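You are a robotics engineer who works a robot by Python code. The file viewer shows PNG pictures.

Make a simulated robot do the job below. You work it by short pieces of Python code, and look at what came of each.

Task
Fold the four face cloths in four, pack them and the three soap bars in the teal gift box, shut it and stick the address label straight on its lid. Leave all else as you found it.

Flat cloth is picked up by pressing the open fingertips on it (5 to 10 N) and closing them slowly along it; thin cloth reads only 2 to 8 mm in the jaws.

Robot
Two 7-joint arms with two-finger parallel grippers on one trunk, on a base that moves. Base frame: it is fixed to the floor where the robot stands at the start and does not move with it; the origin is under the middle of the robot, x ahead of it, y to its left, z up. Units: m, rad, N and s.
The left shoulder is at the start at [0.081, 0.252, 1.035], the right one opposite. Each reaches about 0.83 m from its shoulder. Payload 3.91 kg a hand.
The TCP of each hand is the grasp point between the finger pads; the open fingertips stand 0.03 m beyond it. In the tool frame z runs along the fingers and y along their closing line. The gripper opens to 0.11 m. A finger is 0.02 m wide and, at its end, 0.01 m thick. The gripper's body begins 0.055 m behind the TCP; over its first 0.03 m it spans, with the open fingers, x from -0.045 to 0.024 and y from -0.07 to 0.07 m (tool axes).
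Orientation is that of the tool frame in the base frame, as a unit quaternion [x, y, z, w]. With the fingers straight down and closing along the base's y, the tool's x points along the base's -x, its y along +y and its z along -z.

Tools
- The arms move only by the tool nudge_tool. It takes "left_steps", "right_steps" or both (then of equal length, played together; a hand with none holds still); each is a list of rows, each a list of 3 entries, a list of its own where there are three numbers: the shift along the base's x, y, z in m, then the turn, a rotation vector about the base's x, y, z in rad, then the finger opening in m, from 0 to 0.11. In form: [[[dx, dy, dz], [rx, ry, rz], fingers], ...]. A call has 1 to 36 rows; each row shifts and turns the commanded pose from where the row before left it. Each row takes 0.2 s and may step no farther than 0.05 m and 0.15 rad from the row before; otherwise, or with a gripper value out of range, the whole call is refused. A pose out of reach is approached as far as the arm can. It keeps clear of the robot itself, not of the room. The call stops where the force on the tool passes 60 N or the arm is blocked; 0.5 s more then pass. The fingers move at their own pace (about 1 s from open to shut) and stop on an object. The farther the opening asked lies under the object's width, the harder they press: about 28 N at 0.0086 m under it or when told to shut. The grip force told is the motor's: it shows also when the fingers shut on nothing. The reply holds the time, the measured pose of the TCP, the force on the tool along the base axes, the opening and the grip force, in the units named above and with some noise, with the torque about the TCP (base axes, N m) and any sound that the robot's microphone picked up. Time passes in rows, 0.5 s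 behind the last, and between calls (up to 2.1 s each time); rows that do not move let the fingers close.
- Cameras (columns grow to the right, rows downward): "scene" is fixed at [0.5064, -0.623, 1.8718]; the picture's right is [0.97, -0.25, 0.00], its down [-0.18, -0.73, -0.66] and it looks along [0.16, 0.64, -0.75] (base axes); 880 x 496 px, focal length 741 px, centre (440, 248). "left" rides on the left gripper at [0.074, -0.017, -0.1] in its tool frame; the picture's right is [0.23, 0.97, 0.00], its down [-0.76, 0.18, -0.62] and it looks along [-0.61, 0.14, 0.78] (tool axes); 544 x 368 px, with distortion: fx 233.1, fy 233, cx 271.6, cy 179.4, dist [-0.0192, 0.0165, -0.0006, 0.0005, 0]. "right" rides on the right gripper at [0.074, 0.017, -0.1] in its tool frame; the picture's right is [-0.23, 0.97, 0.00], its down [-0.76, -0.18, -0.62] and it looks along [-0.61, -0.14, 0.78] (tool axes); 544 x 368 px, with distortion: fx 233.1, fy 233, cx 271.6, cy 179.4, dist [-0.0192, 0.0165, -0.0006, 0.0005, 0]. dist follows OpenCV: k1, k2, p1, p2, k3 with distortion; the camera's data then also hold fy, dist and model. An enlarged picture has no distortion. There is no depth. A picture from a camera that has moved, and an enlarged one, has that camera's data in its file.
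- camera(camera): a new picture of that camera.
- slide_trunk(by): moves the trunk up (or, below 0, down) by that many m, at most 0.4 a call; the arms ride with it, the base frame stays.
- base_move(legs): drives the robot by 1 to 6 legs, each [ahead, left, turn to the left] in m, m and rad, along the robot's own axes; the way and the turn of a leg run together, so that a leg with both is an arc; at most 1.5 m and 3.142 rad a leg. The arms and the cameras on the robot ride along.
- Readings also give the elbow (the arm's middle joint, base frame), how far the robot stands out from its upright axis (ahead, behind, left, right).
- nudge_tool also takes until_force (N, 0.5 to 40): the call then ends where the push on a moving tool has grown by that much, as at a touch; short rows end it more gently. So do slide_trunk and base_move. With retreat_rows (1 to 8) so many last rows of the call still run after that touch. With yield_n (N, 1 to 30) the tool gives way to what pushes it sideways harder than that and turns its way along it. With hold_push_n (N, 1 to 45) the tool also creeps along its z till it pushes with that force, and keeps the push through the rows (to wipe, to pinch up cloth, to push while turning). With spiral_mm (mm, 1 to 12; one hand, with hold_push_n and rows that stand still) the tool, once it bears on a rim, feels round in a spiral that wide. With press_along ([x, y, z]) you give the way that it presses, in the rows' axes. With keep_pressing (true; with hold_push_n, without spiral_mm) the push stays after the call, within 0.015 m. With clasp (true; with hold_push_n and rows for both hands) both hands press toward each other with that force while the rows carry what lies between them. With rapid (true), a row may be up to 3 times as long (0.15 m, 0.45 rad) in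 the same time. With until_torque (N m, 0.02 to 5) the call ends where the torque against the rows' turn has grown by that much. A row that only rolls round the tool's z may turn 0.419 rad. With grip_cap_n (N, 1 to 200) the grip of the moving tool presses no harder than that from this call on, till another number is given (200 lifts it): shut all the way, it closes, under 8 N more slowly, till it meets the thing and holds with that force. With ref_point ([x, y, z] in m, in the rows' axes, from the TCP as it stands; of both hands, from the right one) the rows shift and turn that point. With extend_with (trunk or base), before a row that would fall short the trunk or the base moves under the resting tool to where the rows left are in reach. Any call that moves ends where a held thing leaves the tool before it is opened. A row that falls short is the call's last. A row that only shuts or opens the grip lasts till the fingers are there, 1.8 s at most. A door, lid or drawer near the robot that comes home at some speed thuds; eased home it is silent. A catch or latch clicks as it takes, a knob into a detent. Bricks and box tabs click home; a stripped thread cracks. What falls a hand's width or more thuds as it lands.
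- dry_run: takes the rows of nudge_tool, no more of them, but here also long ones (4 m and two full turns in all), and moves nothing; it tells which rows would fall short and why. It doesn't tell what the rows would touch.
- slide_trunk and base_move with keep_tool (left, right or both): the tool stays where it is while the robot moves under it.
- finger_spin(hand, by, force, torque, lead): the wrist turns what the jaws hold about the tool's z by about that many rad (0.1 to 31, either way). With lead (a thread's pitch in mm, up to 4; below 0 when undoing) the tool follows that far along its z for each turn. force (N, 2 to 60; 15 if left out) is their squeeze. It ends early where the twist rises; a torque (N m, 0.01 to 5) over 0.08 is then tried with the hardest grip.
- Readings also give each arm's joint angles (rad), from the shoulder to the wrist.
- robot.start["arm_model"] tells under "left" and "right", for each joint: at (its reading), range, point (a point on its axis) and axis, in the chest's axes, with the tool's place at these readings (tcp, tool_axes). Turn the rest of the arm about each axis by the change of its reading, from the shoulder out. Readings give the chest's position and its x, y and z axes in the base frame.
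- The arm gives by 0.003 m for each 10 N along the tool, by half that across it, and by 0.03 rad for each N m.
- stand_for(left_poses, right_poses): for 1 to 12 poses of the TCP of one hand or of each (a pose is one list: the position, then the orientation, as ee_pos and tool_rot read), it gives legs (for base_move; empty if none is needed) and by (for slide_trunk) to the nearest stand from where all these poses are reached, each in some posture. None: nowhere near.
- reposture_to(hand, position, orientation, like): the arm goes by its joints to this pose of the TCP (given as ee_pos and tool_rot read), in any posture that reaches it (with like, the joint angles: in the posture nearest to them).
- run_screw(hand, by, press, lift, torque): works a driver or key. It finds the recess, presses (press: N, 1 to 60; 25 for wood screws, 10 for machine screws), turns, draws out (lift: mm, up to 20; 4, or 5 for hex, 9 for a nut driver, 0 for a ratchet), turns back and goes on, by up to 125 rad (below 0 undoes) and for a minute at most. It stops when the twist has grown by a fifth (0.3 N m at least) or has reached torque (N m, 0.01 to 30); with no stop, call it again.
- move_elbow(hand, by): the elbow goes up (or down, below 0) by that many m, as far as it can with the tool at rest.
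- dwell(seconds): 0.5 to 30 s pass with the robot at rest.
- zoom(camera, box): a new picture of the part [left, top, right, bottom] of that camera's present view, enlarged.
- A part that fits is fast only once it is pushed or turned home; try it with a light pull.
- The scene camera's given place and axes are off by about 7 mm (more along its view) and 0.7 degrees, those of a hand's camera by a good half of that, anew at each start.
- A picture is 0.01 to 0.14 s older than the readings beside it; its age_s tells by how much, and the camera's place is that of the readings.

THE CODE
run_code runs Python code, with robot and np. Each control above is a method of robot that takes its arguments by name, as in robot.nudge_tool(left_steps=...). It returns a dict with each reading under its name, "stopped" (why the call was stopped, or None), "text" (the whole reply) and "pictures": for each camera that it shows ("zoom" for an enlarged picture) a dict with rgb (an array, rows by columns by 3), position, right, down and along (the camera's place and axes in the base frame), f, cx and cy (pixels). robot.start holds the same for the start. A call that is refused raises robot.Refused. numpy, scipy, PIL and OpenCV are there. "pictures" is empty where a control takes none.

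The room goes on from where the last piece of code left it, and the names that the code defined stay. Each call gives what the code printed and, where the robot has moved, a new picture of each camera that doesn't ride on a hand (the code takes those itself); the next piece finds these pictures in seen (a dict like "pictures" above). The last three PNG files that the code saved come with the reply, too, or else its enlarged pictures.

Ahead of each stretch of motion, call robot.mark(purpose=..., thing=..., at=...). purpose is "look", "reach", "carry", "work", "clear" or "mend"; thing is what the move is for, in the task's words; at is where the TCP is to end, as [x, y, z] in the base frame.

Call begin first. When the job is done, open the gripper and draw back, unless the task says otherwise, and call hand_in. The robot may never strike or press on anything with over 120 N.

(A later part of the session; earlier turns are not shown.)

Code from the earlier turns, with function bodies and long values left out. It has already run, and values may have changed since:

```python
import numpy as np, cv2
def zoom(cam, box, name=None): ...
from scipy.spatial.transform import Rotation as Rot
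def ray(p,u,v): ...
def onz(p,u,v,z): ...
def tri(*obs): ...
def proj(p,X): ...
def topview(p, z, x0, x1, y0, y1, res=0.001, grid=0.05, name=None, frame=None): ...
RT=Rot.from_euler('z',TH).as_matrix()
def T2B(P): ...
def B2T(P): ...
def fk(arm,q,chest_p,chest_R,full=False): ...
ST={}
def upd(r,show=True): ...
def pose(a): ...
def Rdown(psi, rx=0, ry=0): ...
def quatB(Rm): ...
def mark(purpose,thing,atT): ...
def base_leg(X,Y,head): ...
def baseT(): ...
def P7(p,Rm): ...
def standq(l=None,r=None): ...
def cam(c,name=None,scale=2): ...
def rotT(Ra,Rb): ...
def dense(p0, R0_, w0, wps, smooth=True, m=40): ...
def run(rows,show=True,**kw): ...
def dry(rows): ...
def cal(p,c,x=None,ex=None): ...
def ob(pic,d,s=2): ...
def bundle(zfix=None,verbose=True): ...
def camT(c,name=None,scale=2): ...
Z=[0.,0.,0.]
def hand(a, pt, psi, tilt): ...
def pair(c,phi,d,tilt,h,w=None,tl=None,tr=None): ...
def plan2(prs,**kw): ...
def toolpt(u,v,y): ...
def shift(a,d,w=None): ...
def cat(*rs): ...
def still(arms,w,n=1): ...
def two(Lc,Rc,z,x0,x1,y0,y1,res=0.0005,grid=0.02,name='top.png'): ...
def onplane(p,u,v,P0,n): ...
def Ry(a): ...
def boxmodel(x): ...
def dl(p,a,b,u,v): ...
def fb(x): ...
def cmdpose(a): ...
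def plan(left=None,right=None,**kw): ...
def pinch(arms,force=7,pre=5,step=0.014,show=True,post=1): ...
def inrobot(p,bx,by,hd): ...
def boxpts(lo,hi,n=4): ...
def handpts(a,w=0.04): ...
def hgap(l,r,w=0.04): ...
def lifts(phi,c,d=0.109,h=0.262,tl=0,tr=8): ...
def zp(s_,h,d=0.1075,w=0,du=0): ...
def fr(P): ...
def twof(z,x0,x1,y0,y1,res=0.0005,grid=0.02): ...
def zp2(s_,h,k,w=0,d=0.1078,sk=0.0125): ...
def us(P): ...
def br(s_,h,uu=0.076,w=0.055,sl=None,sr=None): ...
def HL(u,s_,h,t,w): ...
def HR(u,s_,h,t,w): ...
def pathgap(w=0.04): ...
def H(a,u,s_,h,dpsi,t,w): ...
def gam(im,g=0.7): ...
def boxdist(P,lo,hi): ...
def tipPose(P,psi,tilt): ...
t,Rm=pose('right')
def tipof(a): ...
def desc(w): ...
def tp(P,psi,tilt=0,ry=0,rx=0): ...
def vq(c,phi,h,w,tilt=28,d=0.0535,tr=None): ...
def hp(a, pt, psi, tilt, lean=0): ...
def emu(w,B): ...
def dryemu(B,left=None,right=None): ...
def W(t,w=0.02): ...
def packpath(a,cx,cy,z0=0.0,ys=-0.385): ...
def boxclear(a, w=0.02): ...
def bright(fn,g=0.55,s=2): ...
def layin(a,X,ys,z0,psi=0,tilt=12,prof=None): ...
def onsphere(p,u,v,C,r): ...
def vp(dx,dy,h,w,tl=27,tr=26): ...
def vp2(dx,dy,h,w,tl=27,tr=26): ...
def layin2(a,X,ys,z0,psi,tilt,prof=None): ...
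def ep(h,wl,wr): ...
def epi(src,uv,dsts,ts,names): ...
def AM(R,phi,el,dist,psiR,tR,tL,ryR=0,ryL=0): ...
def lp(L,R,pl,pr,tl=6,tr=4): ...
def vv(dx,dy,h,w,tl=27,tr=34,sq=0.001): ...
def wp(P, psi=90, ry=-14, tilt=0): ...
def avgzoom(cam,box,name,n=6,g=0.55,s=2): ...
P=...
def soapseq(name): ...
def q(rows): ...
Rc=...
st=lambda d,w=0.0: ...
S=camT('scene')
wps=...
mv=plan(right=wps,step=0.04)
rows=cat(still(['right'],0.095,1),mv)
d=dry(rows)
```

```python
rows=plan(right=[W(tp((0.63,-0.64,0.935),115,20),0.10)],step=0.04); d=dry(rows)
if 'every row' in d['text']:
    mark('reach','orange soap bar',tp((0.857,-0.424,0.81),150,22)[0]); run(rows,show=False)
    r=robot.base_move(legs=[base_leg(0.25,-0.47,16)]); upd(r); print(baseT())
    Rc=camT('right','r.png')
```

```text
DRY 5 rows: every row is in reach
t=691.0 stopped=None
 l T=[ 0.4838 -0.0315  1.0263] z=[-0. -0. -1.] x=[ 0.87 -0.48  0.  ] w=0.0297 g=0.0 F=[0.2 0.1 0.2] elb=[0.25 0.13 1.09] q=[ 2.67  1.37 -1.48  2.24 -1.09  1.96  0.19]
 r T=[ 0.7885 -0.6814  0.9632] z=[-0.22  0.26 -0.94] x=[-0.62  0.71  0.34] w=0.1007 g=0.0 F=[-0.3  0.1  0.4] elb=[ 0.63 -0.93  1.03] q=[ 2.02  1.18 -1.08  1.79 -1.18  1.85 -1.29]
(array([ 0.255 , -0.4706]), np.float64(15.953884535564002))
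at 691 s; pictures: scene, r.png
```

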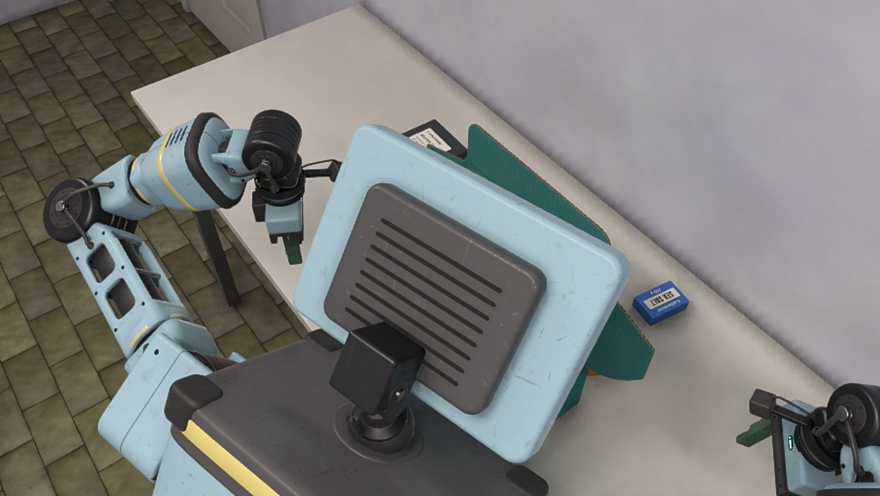

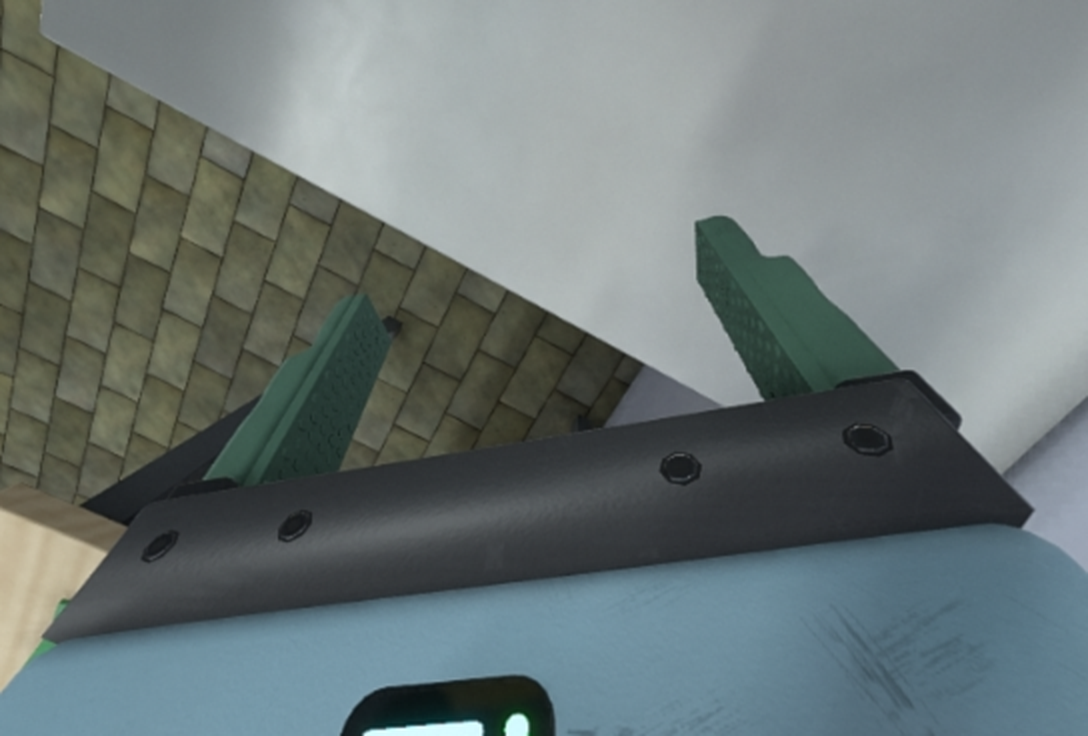

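```python
import inspect
print(tipof('right'),tipof('left'),baseT())
```

```text
[ 0.7818 -0.6736  0.935 ] [ 0.4837 -0.0316  0.9963] (array([ 0.255 , -0.4706]), np.float64(15.953884535564002))
at 691 s; pictures: none, as the robot has not moved
```

```python
S=camT('scene','S.png'); R1=camT('right','R1.png')
print(pose('right'), ST['right_elbow'])
```

```text
(array([ 0.7885, -0.6814,  0.9632]), array([[-0.617 ,  0.7549, -0.2225],
       [ 0.7083,  0.6559,  0.261 ],
       [ 0.3429,  0.0034, -0.9394]])) [0.9331, -0.6279, 1.031]
at 691 s; pictures: S.png, R1.png
```

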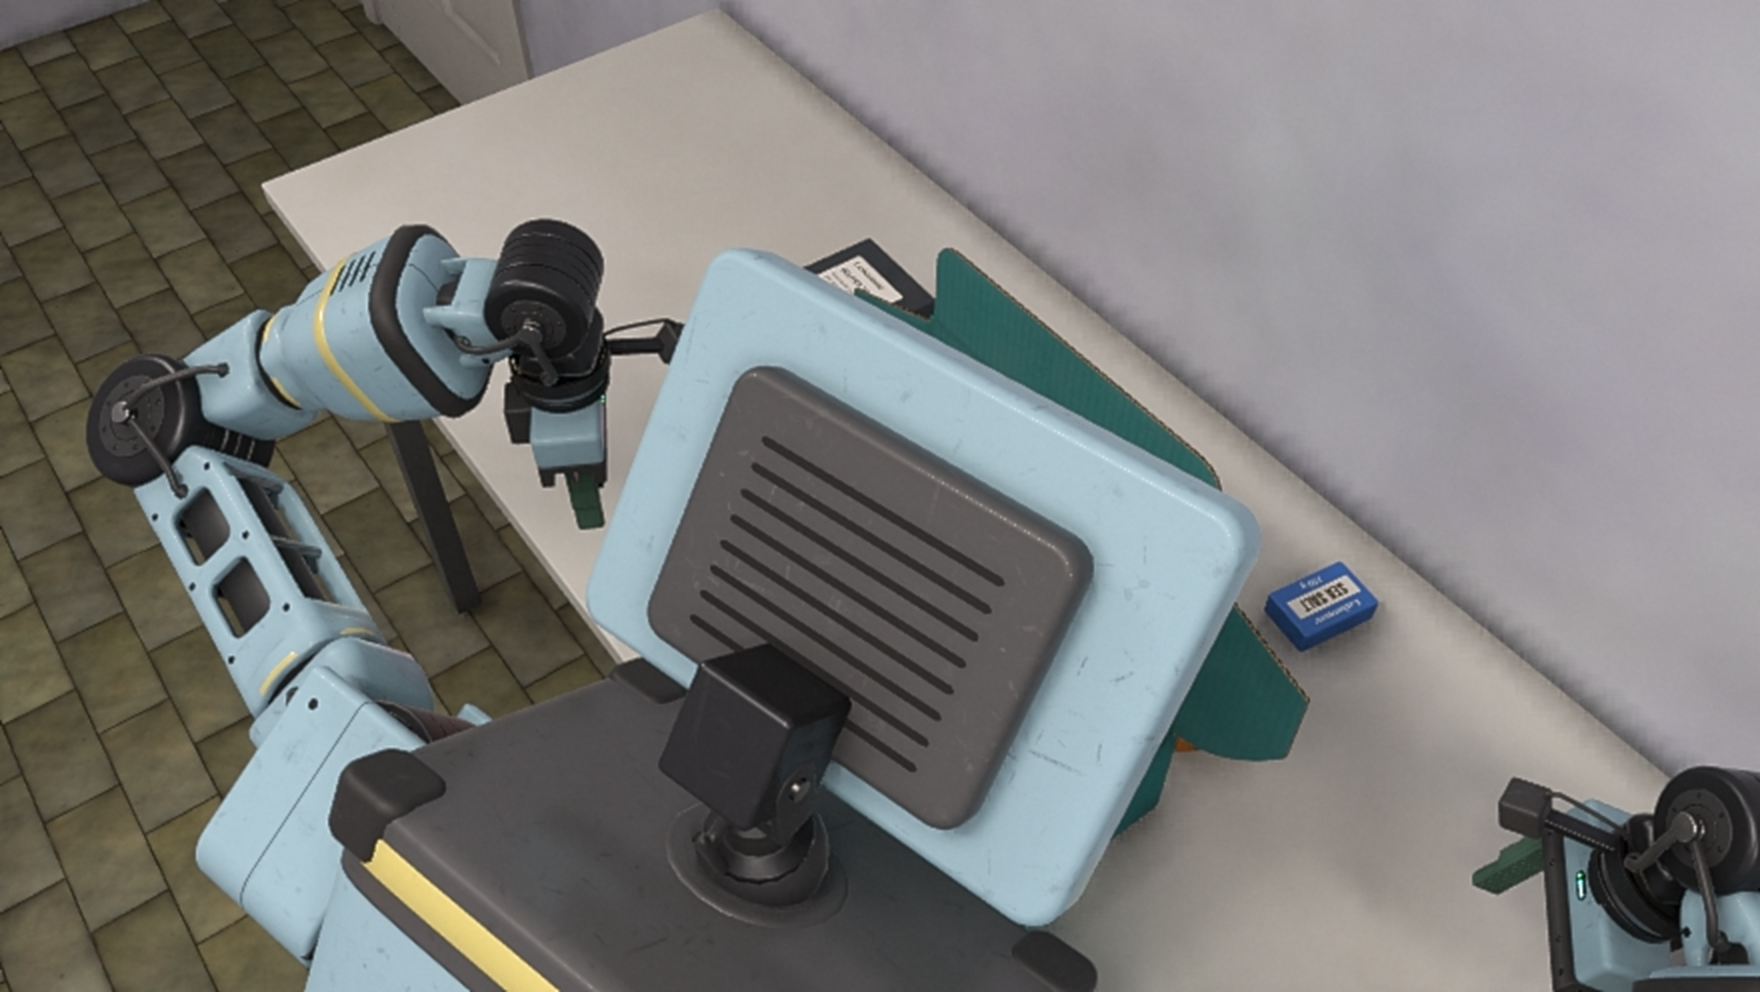

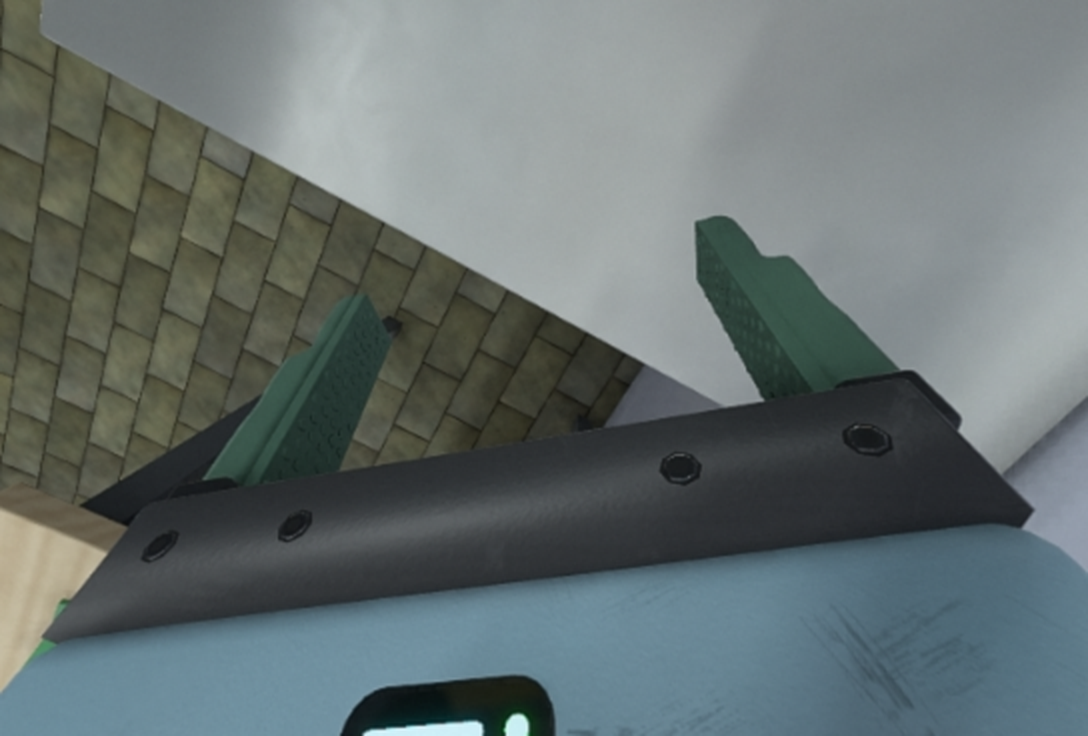

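```python
rows=plan(right=[W(tp((0.865,-0.58,0.91),142,22),0.10),W(tp((0.872,-0.445,0.885),150,22),0.10)])
print(len(rows['right_steps']),q(rows),boxclear('right',0.10))
rows2=plan(right=[W(tp((0.865,-0.58,0.91),142,22),0.10),W(tp((0.872,-0.445,0.885),150,22),0.10),W(tp((0.857,-0.424,0.809),150,22),0.10)])
print(q(rows2),boxclear('right',0.10))
```

```text
8 every row is in reach {'front': np.float64(0.288), 'left': np.float64(0.307), 'right': np.float64(0.103), 'lid': np.float64(0.079), 'wl': np.float64(0.298), 'wr': np.float64(0.077)}
every row is in reach {'front': np.float64(0.269), 'left': np.float64(0.281), 'right': np.float64(0.079), 'lid': np.float64(0.064), 'wl': np.float64(0.273), 'wr': np.float64(0.066)}
at 691 s; pictures: scene
```

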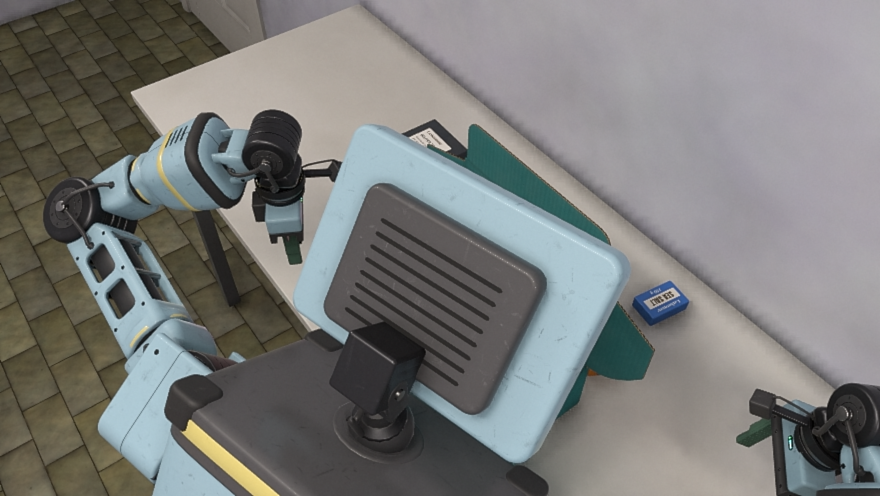

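```python
mark('reach','soap bar',(0.866,-0.43,0.84))
r=run(rows)
R2=camT('right','R2.png')
topview(R2,0.825,0.76,1.08,-0.58,-0.28,res=0.0004,grid=0.02,name='tv.png');
```

```text
t=693.0 stopped=None
 l T=[ 0.4841 -0.0323  1.0262] z=[-0. -0. -1.] x=[ 0.87 -0.48 -0.  ] w=0.0297 g=0.0 F=[0.2 0.  0.1] elb=[0.25 0.13 1.09] q=[ 2.67  1.37 -1.48  2.24 -1.09  1.96  0.19]
 r T=[ 0.8822 -0.4509  0.913 ] z=[-0.32  0.19 -0.93] x=[-0.8   0.47  0.37] w=0.1007 g=0.1 F=[-0.3 -0.1  0.5] elb=[ 0.73 -0.71  1.04] q=[ 2.14  0.41 -1.34  1.05 -1.31  1.79 -1.64]
 | right joints allow a turn about the tool's z of: [4.712, -1.396]
at 693 s; pictures: scene, R2.png, tv.png
```

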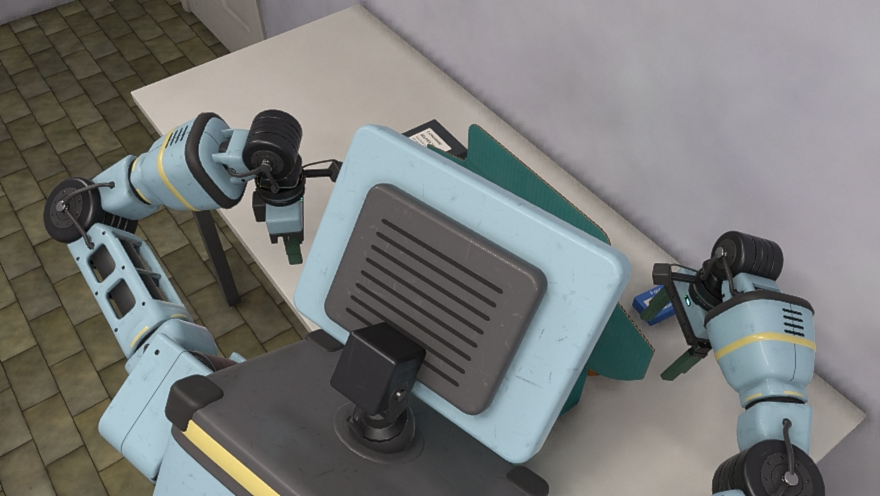

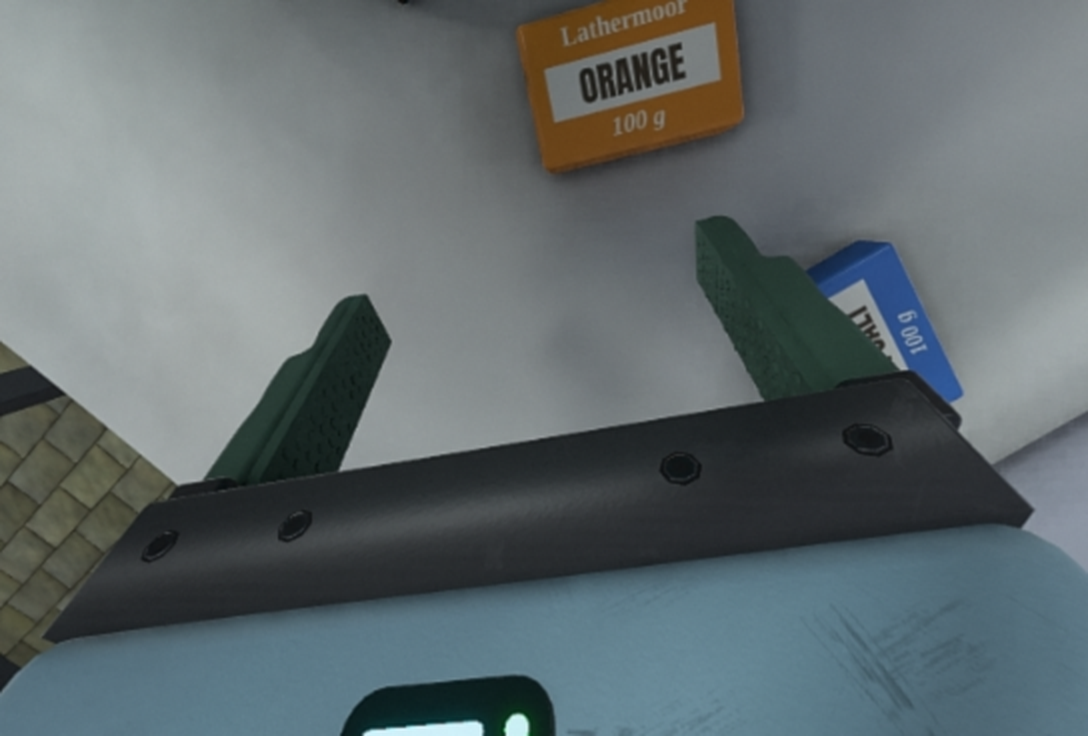

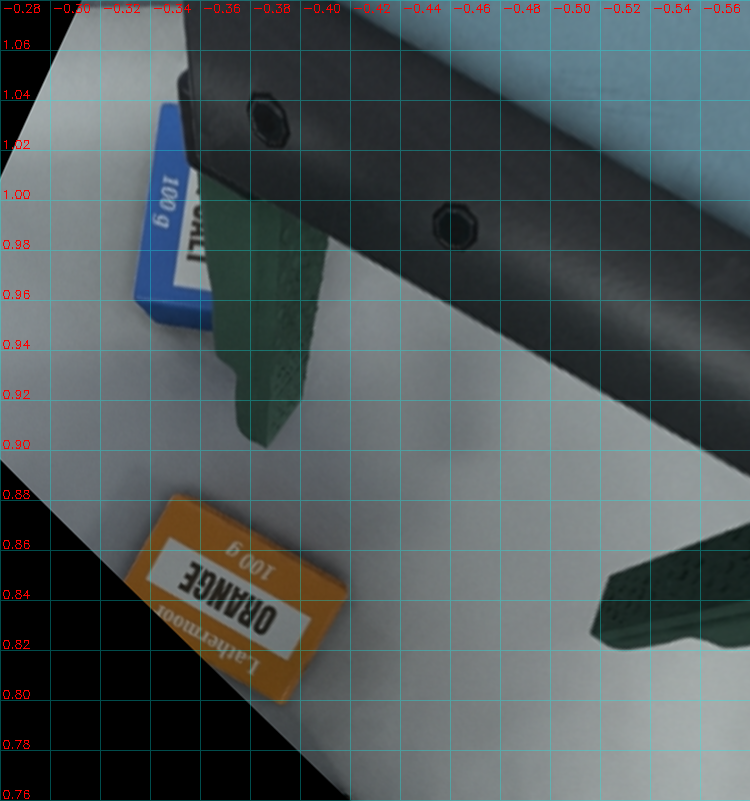

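```python
c=np.array([0.8405,-0.372]); u=np.array([np.cos(np.radians(150.5)),np.sin(np.radians(150.5))])
g=c+0.003*u
rows=plan(right=[W(tp((g[0]+0.008,g[1]-0.008,0.862),150.5,26),0.10),W(tp((g[0],g[1],0.835),150.5,26),0.10),W(tp((g[0],g[1],0.8095),150.5,26),0.10)],step=0.025)
print(len(rows['right_steps']),q(rows),boxclear('right',0.10))
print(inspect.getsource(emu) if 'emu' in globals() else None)
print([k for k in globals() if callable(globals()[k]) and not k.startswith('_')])
```

```text
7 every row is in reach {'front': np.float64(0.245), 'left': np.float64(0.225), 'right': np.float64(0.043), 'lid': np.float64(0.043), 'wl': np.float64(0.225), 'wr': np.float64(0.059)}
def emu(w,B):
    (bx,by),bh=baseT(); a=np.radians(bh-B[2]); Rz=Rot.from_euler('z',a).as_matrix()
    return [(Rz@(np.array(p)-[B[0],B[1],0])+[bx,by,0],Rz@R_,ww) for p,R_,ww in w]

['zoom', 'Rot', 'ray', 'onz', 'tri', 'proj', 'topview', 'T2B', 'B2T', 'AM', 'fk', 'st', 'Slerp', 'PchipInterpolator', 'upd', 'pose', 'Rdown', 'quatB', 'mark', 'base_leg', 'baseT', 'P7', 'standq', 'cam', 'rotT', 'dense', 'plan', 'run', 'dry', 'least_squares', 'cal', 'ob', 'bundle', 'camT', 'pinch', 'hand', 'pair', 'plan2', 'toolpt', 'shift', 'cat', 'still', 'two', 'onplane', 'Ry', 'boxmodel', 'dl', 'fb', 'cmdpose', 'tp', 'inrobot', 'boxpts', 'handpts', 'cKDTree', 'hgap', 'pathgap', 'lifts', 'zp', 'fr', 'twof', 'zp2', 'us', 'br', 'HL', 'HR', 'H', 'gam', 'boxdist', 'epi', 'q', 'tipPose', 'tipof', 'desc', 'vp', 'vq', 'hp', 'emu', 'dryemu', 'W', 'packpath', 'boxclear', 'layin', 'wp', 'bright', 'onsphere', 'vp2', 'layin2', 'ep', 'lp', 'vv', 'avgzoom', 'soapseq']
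at 693 s; pictures: scene
```

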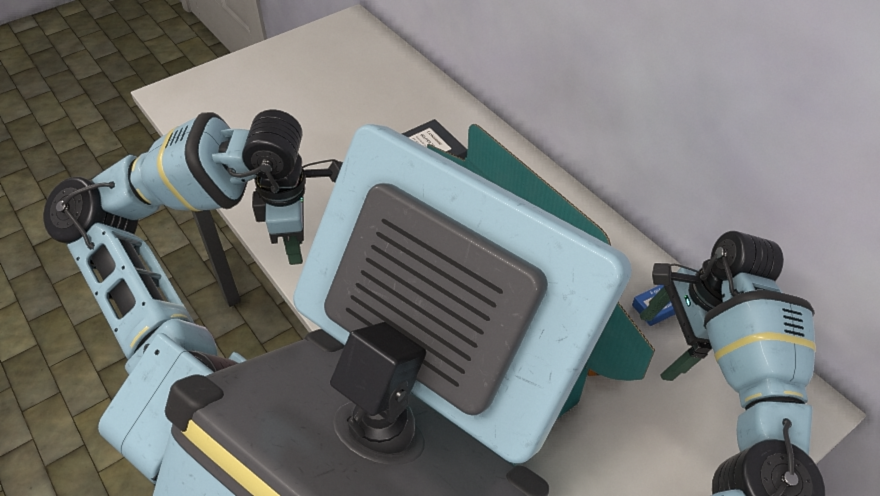

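```python
mark('reach','soap bar',tp((g[0],g[1],0.8095),150.5,26)[0])
r=run(rows)
R3=camT('right','R3.png'); print(tipof('right'))
```

```text
t=694.8 stopped=None
 l T=[ 0.484  -0.0323  1.0261] z=[-0. -0. -1.] x=[ 0.87 -0.48 -0.  ] w=0.0297 g=0.0 F=[ 0.2 -0.1  0.1] elb=[0.25 0.13 1.09] q=[ 2.67  1.37 -1.48  2.24 -1.09  1.96  0.19]
 r T=[ 0.8493 -0.3771  0.8362] z=[-0.38  0.22 -0.9 ] x=[-0.79  0.44  0.44] w=0.1007 g=0.1 F=[-0.4 -0.1  0.8] elb=[ 0.73 -0.66  0.99] q=[ 2.    0.27 -1.36  1.01 -1.33  1.66 -1.61]
 | right joints allow a turn about the tool's z of: [4.712, -1.396]
[ 0.8379 -0.3706  0.8092]
at 695 s; pictures: scene, R3.png
```

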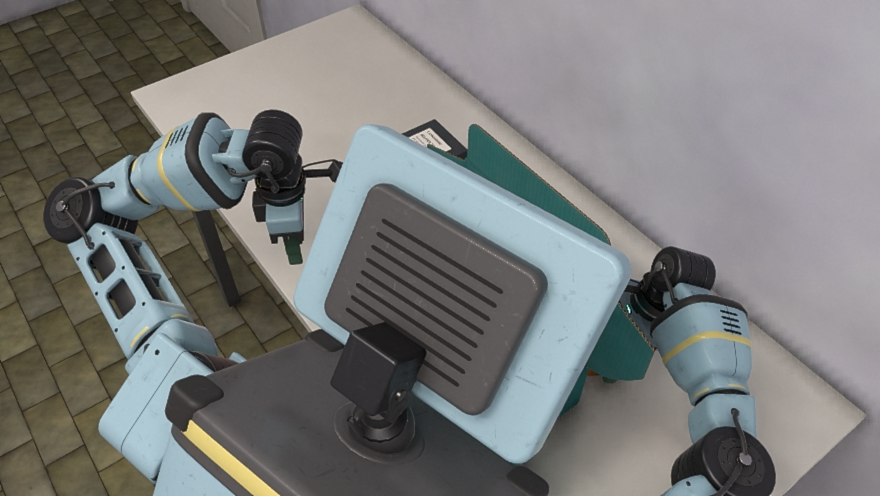

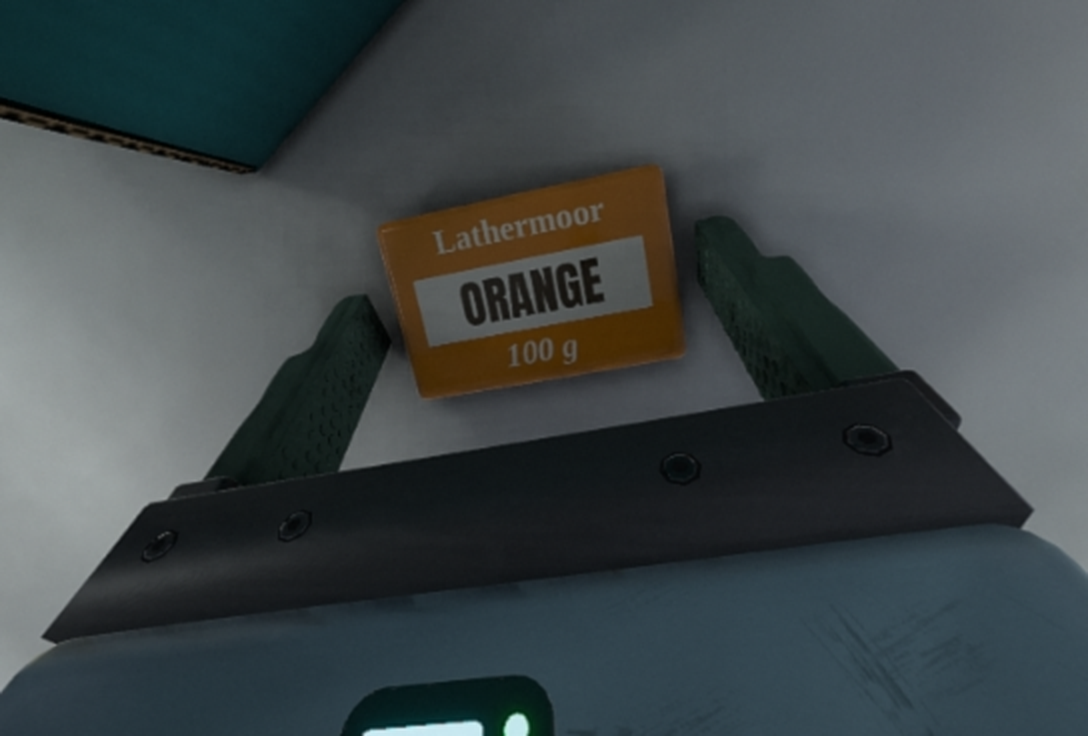

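```python
r=run(still(['right'],0.0,1),grip_cap_n=12)
way=[tp((0.85,-0.39,0.855),150,26),tp((0.872,-0.49,0.90),145,26),tp((0.835,-0.60,0.93),128,26),tp((0.72,-0.625,0.945),104,26),tp((0.65,-0.51,0.95),91,26),tp((0.646,-0.33,0.95),90,26),tp((0.647,-0.22,0.935),90,26),tp((0.648,-0.175,0.895),90,26)]
rows=plan(right=[W(x,0.0) for x in way],step=0.045)
print(len(rows['right_steps']),q(rows),boxclear('right',0.082))
```

```text
t=696.1 stopped=None
 l T=[ 0.484  -0.0323  1.0261] z=[-0. -0. -1.] x=[ 0.87 -0.48 -0.  ] w=0.0297 g=0.1 F=[ 0.2 -0.1  0. ] elb=[0.25 0.13 1.09] q=[ 2.67  1.37 -1.48  2.24 -1.09  1.96  0.19]
 r T=[ 0.8494 -0.3772  0.8362] z=[-0.38  0.21 -0.9 ] x=[-0.79  0.44  0.44] w=0.0818 g=10.4 F=[-0.3  0.   0.6] elb=[ 0.73 -0.66  0.99] q=[ 2.01  0.27 -1.36  1.   -1.33  1.66 -1.61]
 | right joints allow a turn about the tool's z of: [4.712, -1.396]
24 every row is in reach {'front': np.float64(0.04), 'left': np.float64(0.054), 'right': np.float64(0.037), 'lid': np.float64(0.034), 'wl': np.float64(0.072), 'wr': np.float64(0.031)}
at 696 s; pictures: scene
```

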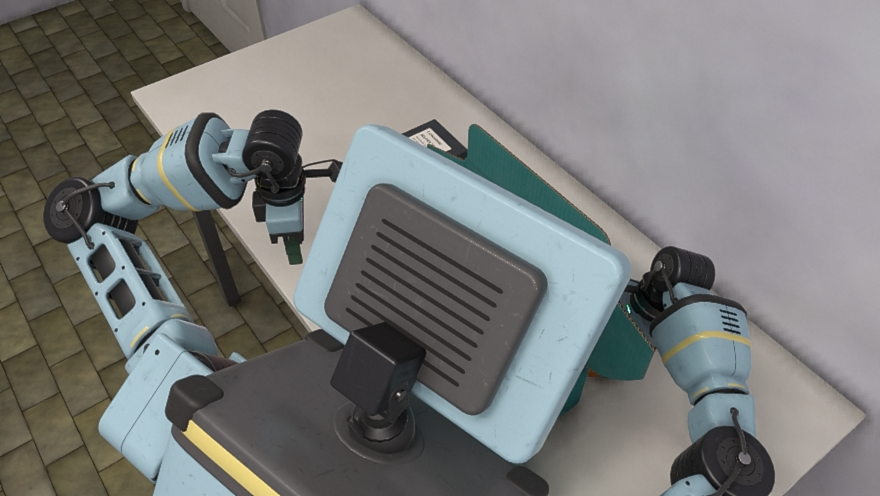

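```python
mark('carry','soap bar',tp((0.648,-0.165,0.838),90,26)[0])
rows=plan(right=[W(x,0.0) for x in way[:5]],step=0.045)
r=run(rows)
R4=camT('right','R4.png'); print(tipof('right'))
```

```text
t=699.8 stopped=None
 l T=[ 0.4841 -0.0323  1.0262] z=[-0. -0. -1.] x=[ 0.87 -0.48 -0.  ] w=0.0297 g=0.1 F=[-0.  -0.1  0.1] elb=[0.25 0.13 1.09] q=[ 2.67  1.37 -1.48  2.24 -1.09  1.96  0.19]
 r T=[ 0.6494 -0.5236  0.977 ] z=[-0.01  0.44 -0.9 ] x=[-0.01  0.9   0.44] w=0.0818 g=11.2 F=[-0.3 -0.5 -0.3] elb=[ 0.66 -0.9   1.06] q=[ 2.22  1.05 -1.2   2.4  -1.27  1.38  0.1 ]
 | right joints allow a turn about the tool's z of: [2.967, -3.142]
[ 0.6492 -0.5104  0.95  ]
at 700 s; pictures: scene, R4.png
```

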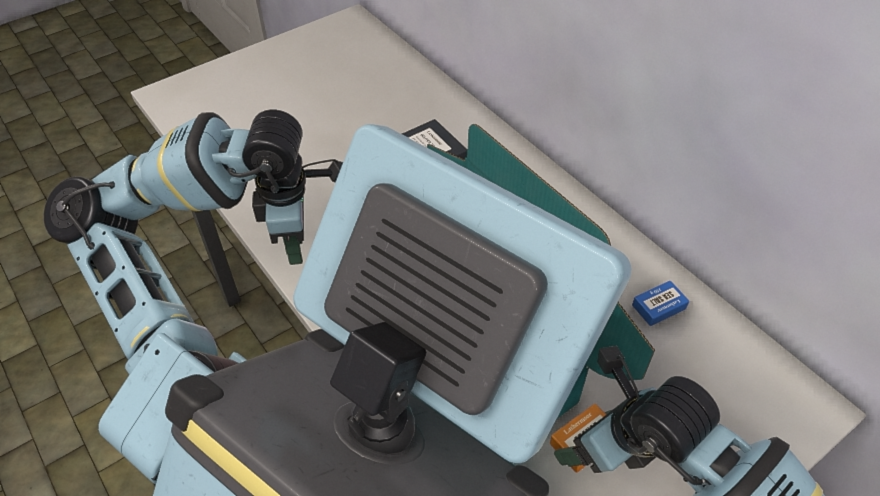

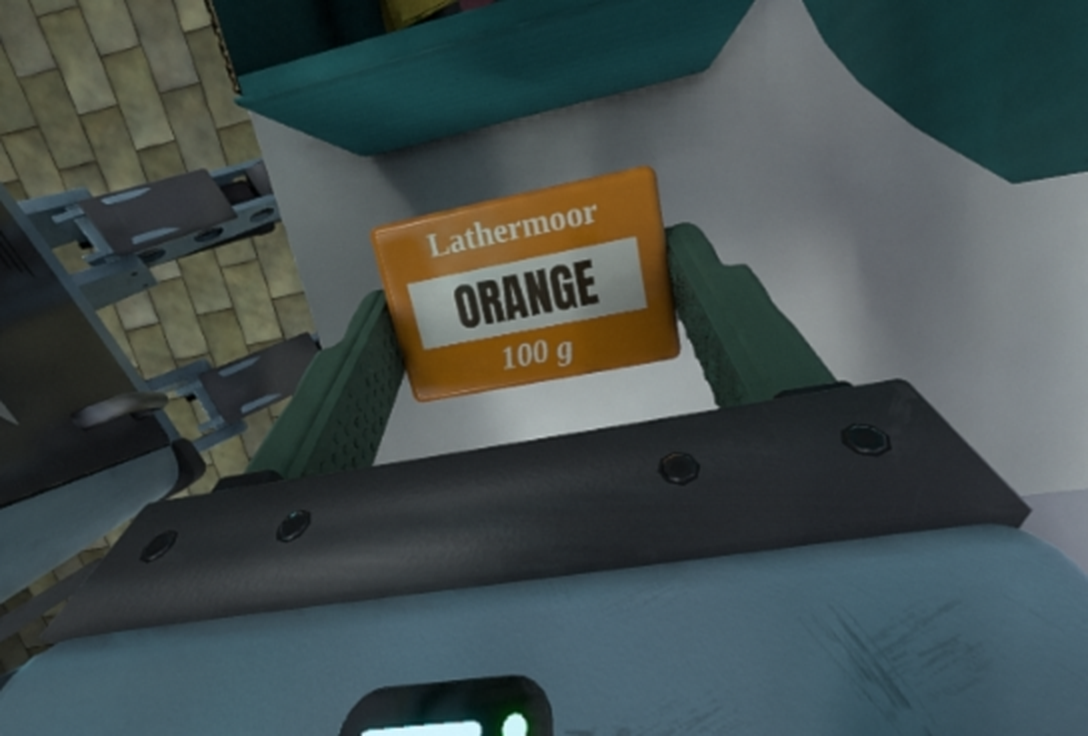

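```python
def chest():
    return np.array(ST['chest position']),np.array(ST['chest axes']).T
def armT(a,qq,ch=None):
    cp,cR=ch or chest(); t,Rm,P,A=fk(a,qq,cp,cR,True)
    return B2T(t),RT.T@Rm,np.array([B2T(p) for p in P]),np.array([B2T(x) for x in A])
def track(a,poses,q0=None,ch=None):
    qq=np.array(ST[a+'_joint angles'] if q0 is None else q0,float); out=[]
    for p,Rm in poses:
        for it in range(30):
            t,R_,P,A=armT(a,qq,ch)
            e=np.r_[p-t,Rot.from_matrix(Rm@R_.T).as_rotvec()*0.3]
            if np.linalg.norm(e)<1e-4: break
            J=np.vstack([np.cross(A,t-P).T,A.T*0.3])
            dq=J.T@np.linalg.solve(J@J.T+1e-5*np.eye(6),e); qq=qq+dq*min(1,0.2/np.abs(dq).max())
        out.append((qq.copy(),P))
    return out
t,R_,P,A=armT('right',ST['right_joint angles']); print(t,P)
rows=plan(right=[W(x,0.0) for x in way[5:]+[tp((0.648,-0.165,0.838),90,26)]],step=0.045)
def segd(a,b,p):
    s=np.clip((p-a)@(b-a)/((b-a)@(b-a)),0,1); return np.linalg.norm(a+s*(b-a)-p)
for qq,P in track('right',list(zip(*plan.tr['right']))):
    d=min(segd(P[3],P[5],np.array([0.748,-0.503,z])) for z in np.linspace(0.998,1.067,8))
    print(np.round(P[3],3),np.round(P[4],3),np.round(P[5],3),round(d,3))
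```

```text
Traceback (most recent call last):
  File "code267", line 17, in <module>
    t,R_,P,A=armT('right',ST['right_joint angles']); print(t,P)
             ~~~~^^^^^^^^^^^^^^^^^^^^^^^^^^^^^^^^^^
  File "code267", line 4, in armT
    cp,cR=ch or chest(); t,Rm,P,A=fk(a,qq,cp,cR,True)
                                  ~~^^^^^^^^^^^^^^^^^
  File "code6", line 7, in fk
    m=AM[arm]; Rr=np.eye(3); t=np.zeros(3); P=[];A=[]
      ~~^^^^^
TypeError: 'function' object is not subscriptable
at 700 s; pictures: none, as the robot has not moved
```

```python
AM=robot.start['arm_model']
t,R_,P,A=armT('right',ST['right_joint angles']); print(t,P)
rows=plan(right=[W(x,0.0) for x in way[5:]+[tp((0.648,-0.165,0.838),90,26)]],step=0.045)
def segd(a,b,p):
    s=np.clip((p-a)@(b-a)/((b-a)@(b-a)),0,1); return np.linalg.norm(a+s*(b-a)-p)
for qq,P in track('right',list(zip(*plan.tr['right']))):
    d=min(segd(P[3],P[5],np.array([0.748,-0.503,z])) for z in np.linspace(0.998,1.067,8))
    print(np.round(P[3],3),np.round(P[4],3),np.round(P[5],3),round(d,3))
```

```text
[ 0.6496 -0.5234  0.9771] [[ 0.3795 -0.6225  1.0372]
 [ 0.3987 -0.6898  1.0372]
 [ 0.4701 -0.7595  1.0401]
 [ 0.6558 -0.9021  1.0594]
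 [ 0.6735 -0.8071  1.0943]
 [ 0.6511 -0.6064  1.1479]
 [ 0.6506 -0.5824  1.0984]]
[ 0.656 -0.902  1.059] [ 0.673 -0.807  1.094] [ 0.651 -0.607  1.148] 0.163
[ 0.674 -0.878  1.062] [ 0.685 -0.782  1.096] [ 0.65  -0.582  1.148] 0.15
[ 0.698 -0.836  1.068] [ 0.701 -0.738  1.099] [ 0.648 -0.542  1.148] 0.134
[ 0.714 -0.793  1.073] [ 0.712 -0.695  1.103] [ 0.647 -0.501  1.148] 0.122
[ 0.725 -0.751  1.078] [ 0.718 -0.652  1.105] [ 0.646 -0.461  1.148] 0.108
[ 0.729 -0.71   1.082] [ 0.721 -0.611  1.108] [ 0.646 -0.42   1.148] 0.094
[ 0.729 -0.669  1.084] [ 0.721 -0.57   1.107] [ 0.646 -0.378  1.145] 0.079
[ 0.725 -0.631  1.083] [ 0.719 -0.531  1.104] [ 0.647 -0.338  1.138] 0.067
[ 0.718 -0.598  1.077] [ 0.714 -0.497  1.095] [ 0.647 -0.302  1.126] 0.057
[ 0.711 -0.573  1.062] [ 0.71  -0.471  1.074] [ 0.648 -0.272  1.095] 0.051
[ 0.709 -0.565  1.042] [ 0.709 -0.463  1.047] [ 0.648 -0.263  1.058] 0.051
[ 0.708 -0.564  1.03 ] [ 0.708 -0.461  1.031] [ 0.648 -0.261  1.036] 0.051
at 700 s; pictures: none, as the robot has not moved
```

```python
def swivel(a,qq,dz,ch=None):
    qq=np.array(qq,float); t0,R0,P0,A=armT(a,qq,ch); z1=P0[3][2]+dz
    for it in range(200):
        t,R_,P,A=armT(a,qq,ch)
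        J=np.vstack([np.cross(A,t-P).T,A.T*0.3]); nv=np.linalg.svd(J)[2][-1]
        Je=np.cross(A[:3],P[3]-P[:3]).T; gz=(Je@nv[:3])[2]
        ez=z1-P[3][2]
        if abs(ez)<1e-3: break
        qq=qq+nv*np.clip(ez/gz,-0.05,0.05); qq=track(a,[(t0,R0)],qq,ch)[0][0]
    return qq
def armclear(P):
    pts=np.vstack([np.linspace(P[i],P[i+1],12) for i in (2,3,4)])
    lid=boxdist(pts,[0.748,-0.407,0.9],[0.757,-0.107,1.19]); wr=boxdist(pts,[0.746,-0.503,0.96],[0.757,-0.40,1.085])
    return round(lid,3),round(wr,3)
for dz in (0,0.10,0.16):
    q0=swivel('right',ST['right_joint angles'],dz); print(dz,np.round(q0,2))
    for qq,P in track('right',list(zip(*plan.tr['right'])),q0)[::2]+track('right',list(zip(*plan.tr['right'])),q0)[-1:]:
        print('  ',np.round(P[3],3),np.round(P[4],3),armclear(P),np.round(qq,2))
```

```text
0 [ 2.22  1.05 -1.2   2.4  -1.27  1.38  0.1 ]
   [ 0.656 -0.902  1.059] [ 0.673 -0.807  1.094] (np.float64(0.222), np.float64(0.154)) [ 2.22  1.05 -1.2   2.4  -1.27  1.38  0.1 ]
   [ 0.698 -0.836  1.068] [ 0.701 -0.738  1.099] (np.float64(0.167), np.float64(0.122)) [ 2.24  0.81 -1.25  2.32 -1.37  1.36  0.25]
   [ 0.725 -0.751  1.078] [ 0.718 -0.652  1.105] (np.float64(0.115), np.float64(0.091)) [ 2.27  0.55 -1.32  2.16 -1.47  1.35  0.36]
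   [ 0.729 -0.669  1.084] [ 0.721 -0.57   1.107] (np.float64(0.085), np.float64(0.058)) [ 2.28  0.3  -1.37  1.94 -1.54  1.33  0.38]
   [ 0.718 -0.598  1.077] [ 0.714 -0.497  1.095] (np.float64(0.061), np.float64(0.033)) [ 2.27  0.09 -1.42  1.69 -1.59  1.29  0.34]
   [ 0.709 -0.565  1.042] [ 0.709 -0.463  1.047] (np.float64(0.054), np.float64(0.037)) [ 2.17 -0.02 -1.52  1.57 -1.7   1.19  0.32]
   [ 0.708 -0.564  1.03 ] [ 0.708 -0.461  1.031] (np.float64(0.054), np.float64(0.038)) [ 2.13 -0.02 -1.55  1.57 -1.73  1.16  0.32]
0.1 [ 2.91  1.04 -1.97  2.4  -1.11  1.04 -0.05]
   [ 0.615 -0.913  1.159] [ 0.645 -0.815  1.164] (np.float64(0.222), np.float64(0.154)) [ 2.91  1.05 -1.97  2.4  -1.11  1.04 -0.05]
   [ 0.648 -0.847  1.194] [ 0.666 -0.746  1.189] (np.float64(0.167), np.float64(0.122)) [ 2.88  0.8  -1.95  2.32 -1.14  0.92  0.1 ]
   [ 0.671 -0.76   1.218] [ 0.68  -0.659  1.205] (np.float64(0.115), np.float64(0.118)) [ 2.83  0.52 -1.92  2.16 -1.16  0.85  0.21]
   [ 0.677 -0.676  1.221] [ 0.684 -0.574  1.206] (np.float64(0.095), np.float64(0.116)) [ 2.78  0.28 -1.89  1.94 -1.15  0.83  0.25]
   [ 0.675 -0.599  1.202] [ 0.683 -0.498  1.188] (np.float64(0.081), np.float64(0.108)) [ 2.7   0.05 -1.88  1.69 -1.15  0.83  0.23]
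   [ 0.675 -0.551  1.164] [ 0.684 -0.452  1.139] (np.float64(0.072), np.float64(0.079)) [ 2.59 -0.09 -1.97  1.57 -1.22  0.73  0.26]
   [ 0.676 -0.545  1.154] [ 0.684 -0.447  1.124] (np.float64(0.07), np.float64(0.072)) [ 2.56 -0.11 -2.    1.57 -1.26  0.69  0.28]
0.16 [ 3.24  0.92 -2.35  2.4  -0.95  0.84 -0.2 ]
   [ 0.585 -0.9    1.219] [ 0.624 -0.805  1.206] (np.float64(0.222), np.float64(0.154)) [ 3.24  0.92 -2.35  2.4  -0.95  0.84 -0.19]
   [ 0.61  -0.828  1.256] [ 0.639 -0.733  1.232] (np.float64(0.167), np.float64(0.122)) [ 3.15  0.68 -2.26  2.32 -0.93  0.7  -0.08]
   [ 0.627 -0.741  1.276] [ 0.649 -0.645  1.246] (np.float64(0.115), np.float64(0.118)) [ 3.07  0.41 -2.17  2.16 -0.89  0.62  0.01]
   [ 0.634 -0.659  1.272] [ 0.653 -0.562  1.244] (np.float64(0.101), np.float64(0.118)) [ 2.99  0.18 -2.1   1.94 -0.85  0.62  0.05]
   [ 0.636 -0.585  1.247] [ 0.654 -0.487  1.221] (np.float64(0.097), np.float64(0.126)) [ 2.89 -0.03 -2.08  1.69 -0.84  0.64  0.06]
   [ 0.639 -0.533  1.208] [ 0.657 -0.438  1.171] (np.float64(0.093), np.float64(0.106)) [ 2.77 -0.18 -2.16  1.57 -0.89  0.55  0.08]
   [ 0.64  -0.524  1.198] [ 0.658 -0.431  1.157] (np.float64(0.092), np.float64(0.1)) [ 2.74 -0.21 -2.19  1.57 -0.91  0.5   0.1 ]
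at 700 s; pictures: none, as the robot has not moved
```

```python
mark('carry','soap bar',tp((0.648,-0.165,0.838),90,26)[0])
r=robot.move_elbow(hand='right',by=0.11); upd(r)
rows=plan(right=[W(x,0.0) for x in [tp((0.646,-0.37,0.95),90,26),tp((0.646,-0.27,0.943),90,26)]],step=0.045)
r=run(rows)
t,R_,P,A=armT('right',ST['right_joint angles']); print(P[3:6],armclear(P))
R5=camT('right','R5.png'); print(tipof('right'))
```

```text
t=701.7 stopped=None
 l T=[ 0.4841 -0.0323  1.0262] z=[-0. -0. -1.] x=[ 0.87 -0.48 -0.  ] w=0.0297 g=0.1 F=[ 0.1 -0.   0. ] elb=[0.25 0.12 1.09] q=[ 2.66  1.37 -1.48  2.24 -1.1   1.96  0.19]
 r T=[ 0.6502 -0.5234  0.9767] z=[-0.    0.44 -0.9 ] x=[-0.01  0.9   0.44] w=0.0818 g=10.5 F=[-0.4 -0.3 -0.4] elb=[ 0.61 -0.91  1.17] q=[ 2.95  1.04 -2.02  2.41 -1.11  1.01 -0.05]
t=703.4 stopped=None
 l T=[ 0.4841 -0.0321  1.026 ] z=[-0. -0. -1.] x=[ 0.87 -0.48 -0.  ] w=0.0297 g=0.1 F=[-0.1 -0.1  0. ] elb=[0.25 0.12 1.09] q=[ 2.66  1.37 -1.48  2.24 -1.1   1.96  0.19]
 r T=[ 0.6459 -0.2827  0.9695] z=[-0.    0.44 -0.9 ] x=[-0.    0.9   0.44] w=0.0818 g=10.8 F=[-0.4 -0.3 -0.5] elb=[ 0.71 -0.67  1.17] q=[ 2.57  0.28 -1.69  1.9  -1.33  1.01  0.33]
 | right joints allow a turn about the tool's z of: [2.967, -3.316]
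[[ 0.7061 -0.6671  1.1676]
 [ 0.705  -0.5644  1.1663]
 [ 0.6468 -0.3654  1.1402]] (np.float64(0.086), np.float64(0.094))
[ 0.6458 -0.2696  0.9425]
at 703 s; pictures: scene, R5.png
```

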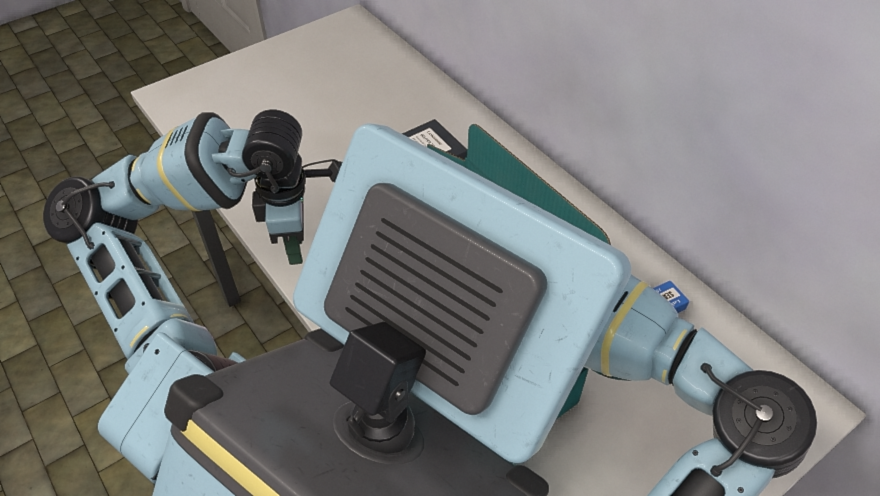

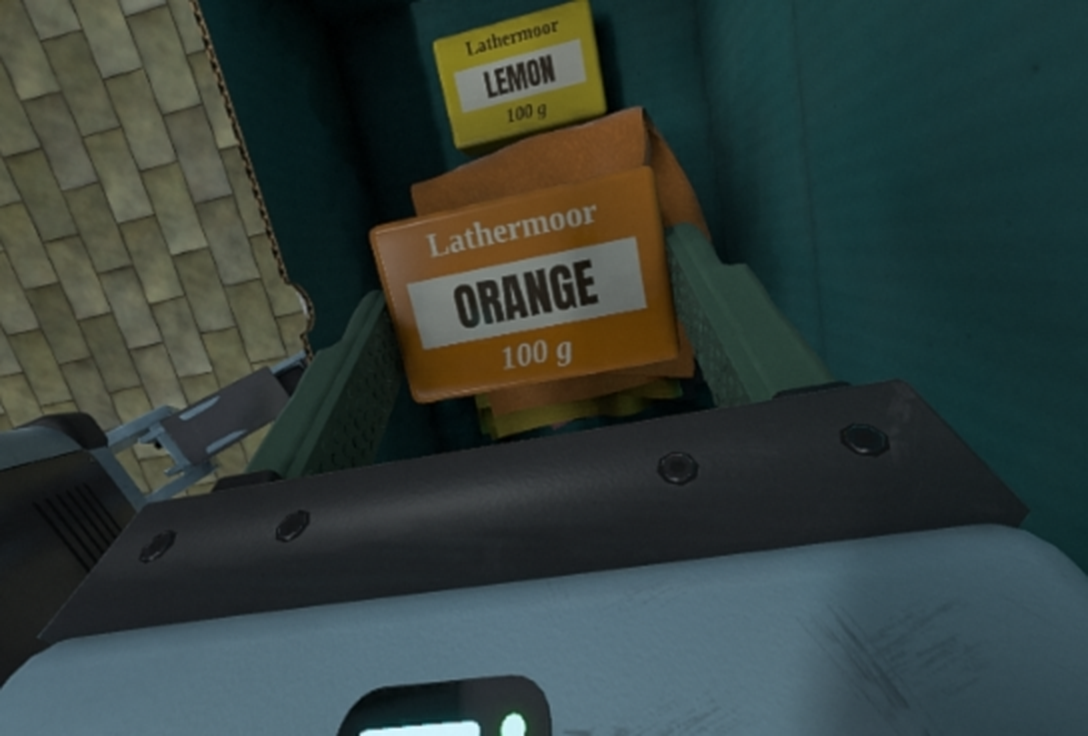

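```python
tip=tipof('right')
lem=np.array([onz(R5,u/2,v/2,0.828) for u,v in [(434,40),(588,-2),(607,113),(456,149)]]); print(lem,lem.mean(0))
org=np.array([onz(R5,u/2,v/2,tip[2]+0.0158) for u,v in [(370,228),(655,165),(680,356),(416,402)]]); print(org,org.mean(0)-tip)
rows=plan(right=[W(x,0.0) for x in [tp((0.647,-0.20,0.925),90,26),tp((0.648,-0.167,0.885),90,26),tp((0.648,-0.165,0.838),90,26)]],step=0.03)
for dz in (0,-0.04):
  q0=swivel('right',ST['right_joint angles'],dz) if dz else None
  for qq,P in track('right',list(zip(*plan.tr['right'])),q0):
    print('  ',np.round(P[3],3),np.round(P[4],3),armclear(P),np.round(qq,2))
```

```text
[[ 0.6073 -0.144   0.828 ]
 [ 0.6869 -0.1446  0.828 ]
 [ 0.6872 -0.1974  0.828 ]
 [ 0.6061 -0.1969  0.828 ]] [ 0.6469 -0.1707  0.828 ]
[[ 0.6064 -0.2443  0.9583]
 [ 0.6866 -0.2448  0.9583]
 [ 0.6859 -0.2966  0.9583]
 [ 0.6062 -0.2969  0.9583]] [ 0.0005 -0.001   0.0158]
   [ 0.706 -0.667  1.168] [ 0.705 -0.564  1.167] (np.float64(0.086), np.float64(0.094)) [ 2.57  0.28 -1.69  1.9  -1.33  1.01  0.33]
   [ 0.705 -0.649  1.167] [ 0.704 -0.546  1.165] (np.float64(0.081), np.float64(0.092)) [ 2.57  0.22 -1.69  1.84 -1.33  1.01  0.33]
   [ 0.702 -0.621  1.161] [ 0.702 -0.518  1.159] (np.float64(0.074), np.float64(0.087)) [ 2.55  0.14 -1.7   1.75 -1.34  1.01  0.32]
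   [ 0.699 -0.598  1.154] [ 0.7   -0.496  1.151] (np.float64(0.069), np.float64(0.08)) [ 2.52  0.07 -1.71  1.68 -1.35  1.    0.31]
   [ 0.695 -0.576  1.142] [ 0.699 -0.473  1.136] (np.float64(0.064), np.float64(0.07)) [ 2.49  0.   -1.73  1.6  -1.37  0.98  0.3 ]
   [ 0.695 -0.564  1.128] [ 0.699 -0.462  1.118] (np.float64(0.062), np.float64(0.058)) [ 2.45 -0.03 -1.76  1.57 -1.41  0.94  0.3 ]
   [ 0.697 -0.559  1.115] [ 0.7   -0.458  1.1  ] (np.float64(0.06), np.float64(0.048)) [ 2.41 -0.04 -1.8   1.57 -1.45  0.9   0.32]
   [ 0.698 -0.557  1.108] [ 0.701 -0.456  1.09 ] (np.float64(0.059), np.float64(0.046)) [ 2.39 -0.05 -1.83  1.57 -1.48  0.88  0.33]
   [ 0.72  -0.665  1.128] [ 0.715 -0.563  1.138] (np.float64(0.082), np.float64(0.073)) [ 2.43  0.28 -1.54  1.9  -1.44  1.16  0.36]
   [ 0.718 -0.647  1.127] [ 0.714 -0.544  1.137] (np.float64(0.077), np.float64(0.069)) [ 2.43  0.23 -1.55  1.84 -1.45  1.16  0.35]
   [ 0.714 -0.62   1.124] [ 0.711 -0.518  1.132] (np.float64(0.069), np.float64(0.06)) [ 2.42  0.15 -1.56  1.75 -1.46  1.15  0.34]
   [ 0.71  -0.598  1.118] [ 0.709 -0.495  1.124] (np.float64(0.064), np.float64(0.053)) [ 2.4   0.08 -1.57  1.68 -1.48  1.13  0.33]
   [ 0.706 -0.576  1.106] [ 0.706 -0.474  1.11 ] (np.float64(0.059), np.float64(0.046)) [ 2.37  0.02 -1.6   1.6  -1.5   1.11  0.32]
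   [ 0.704 -0.566  1.093] [ 0.706 -0.463  1.092] (np.float64(0.056), np.float64(0.041)) [ 2.33 -0.01 -1.63  1.57 -1.54  1.07  0.32]
   [ 0.706 -0.564  1.079] [ 0.706 -0.461  1.073] (np.float64(0.055), np.float64(0.04)) [ 2.29 -0.02 -1.67  1.57 -1.58  1.03  0.33]
   [ 0.706 -0.562  1.071] [ 0.707 -0.46   1.062] (np.float64(0.055), np.float64(0.039)) [ 2.27 -0.02 -1.7   1.57 -1.61  1.01  0.34]
at 703 s; pictures: none, as the robot has not moved
```

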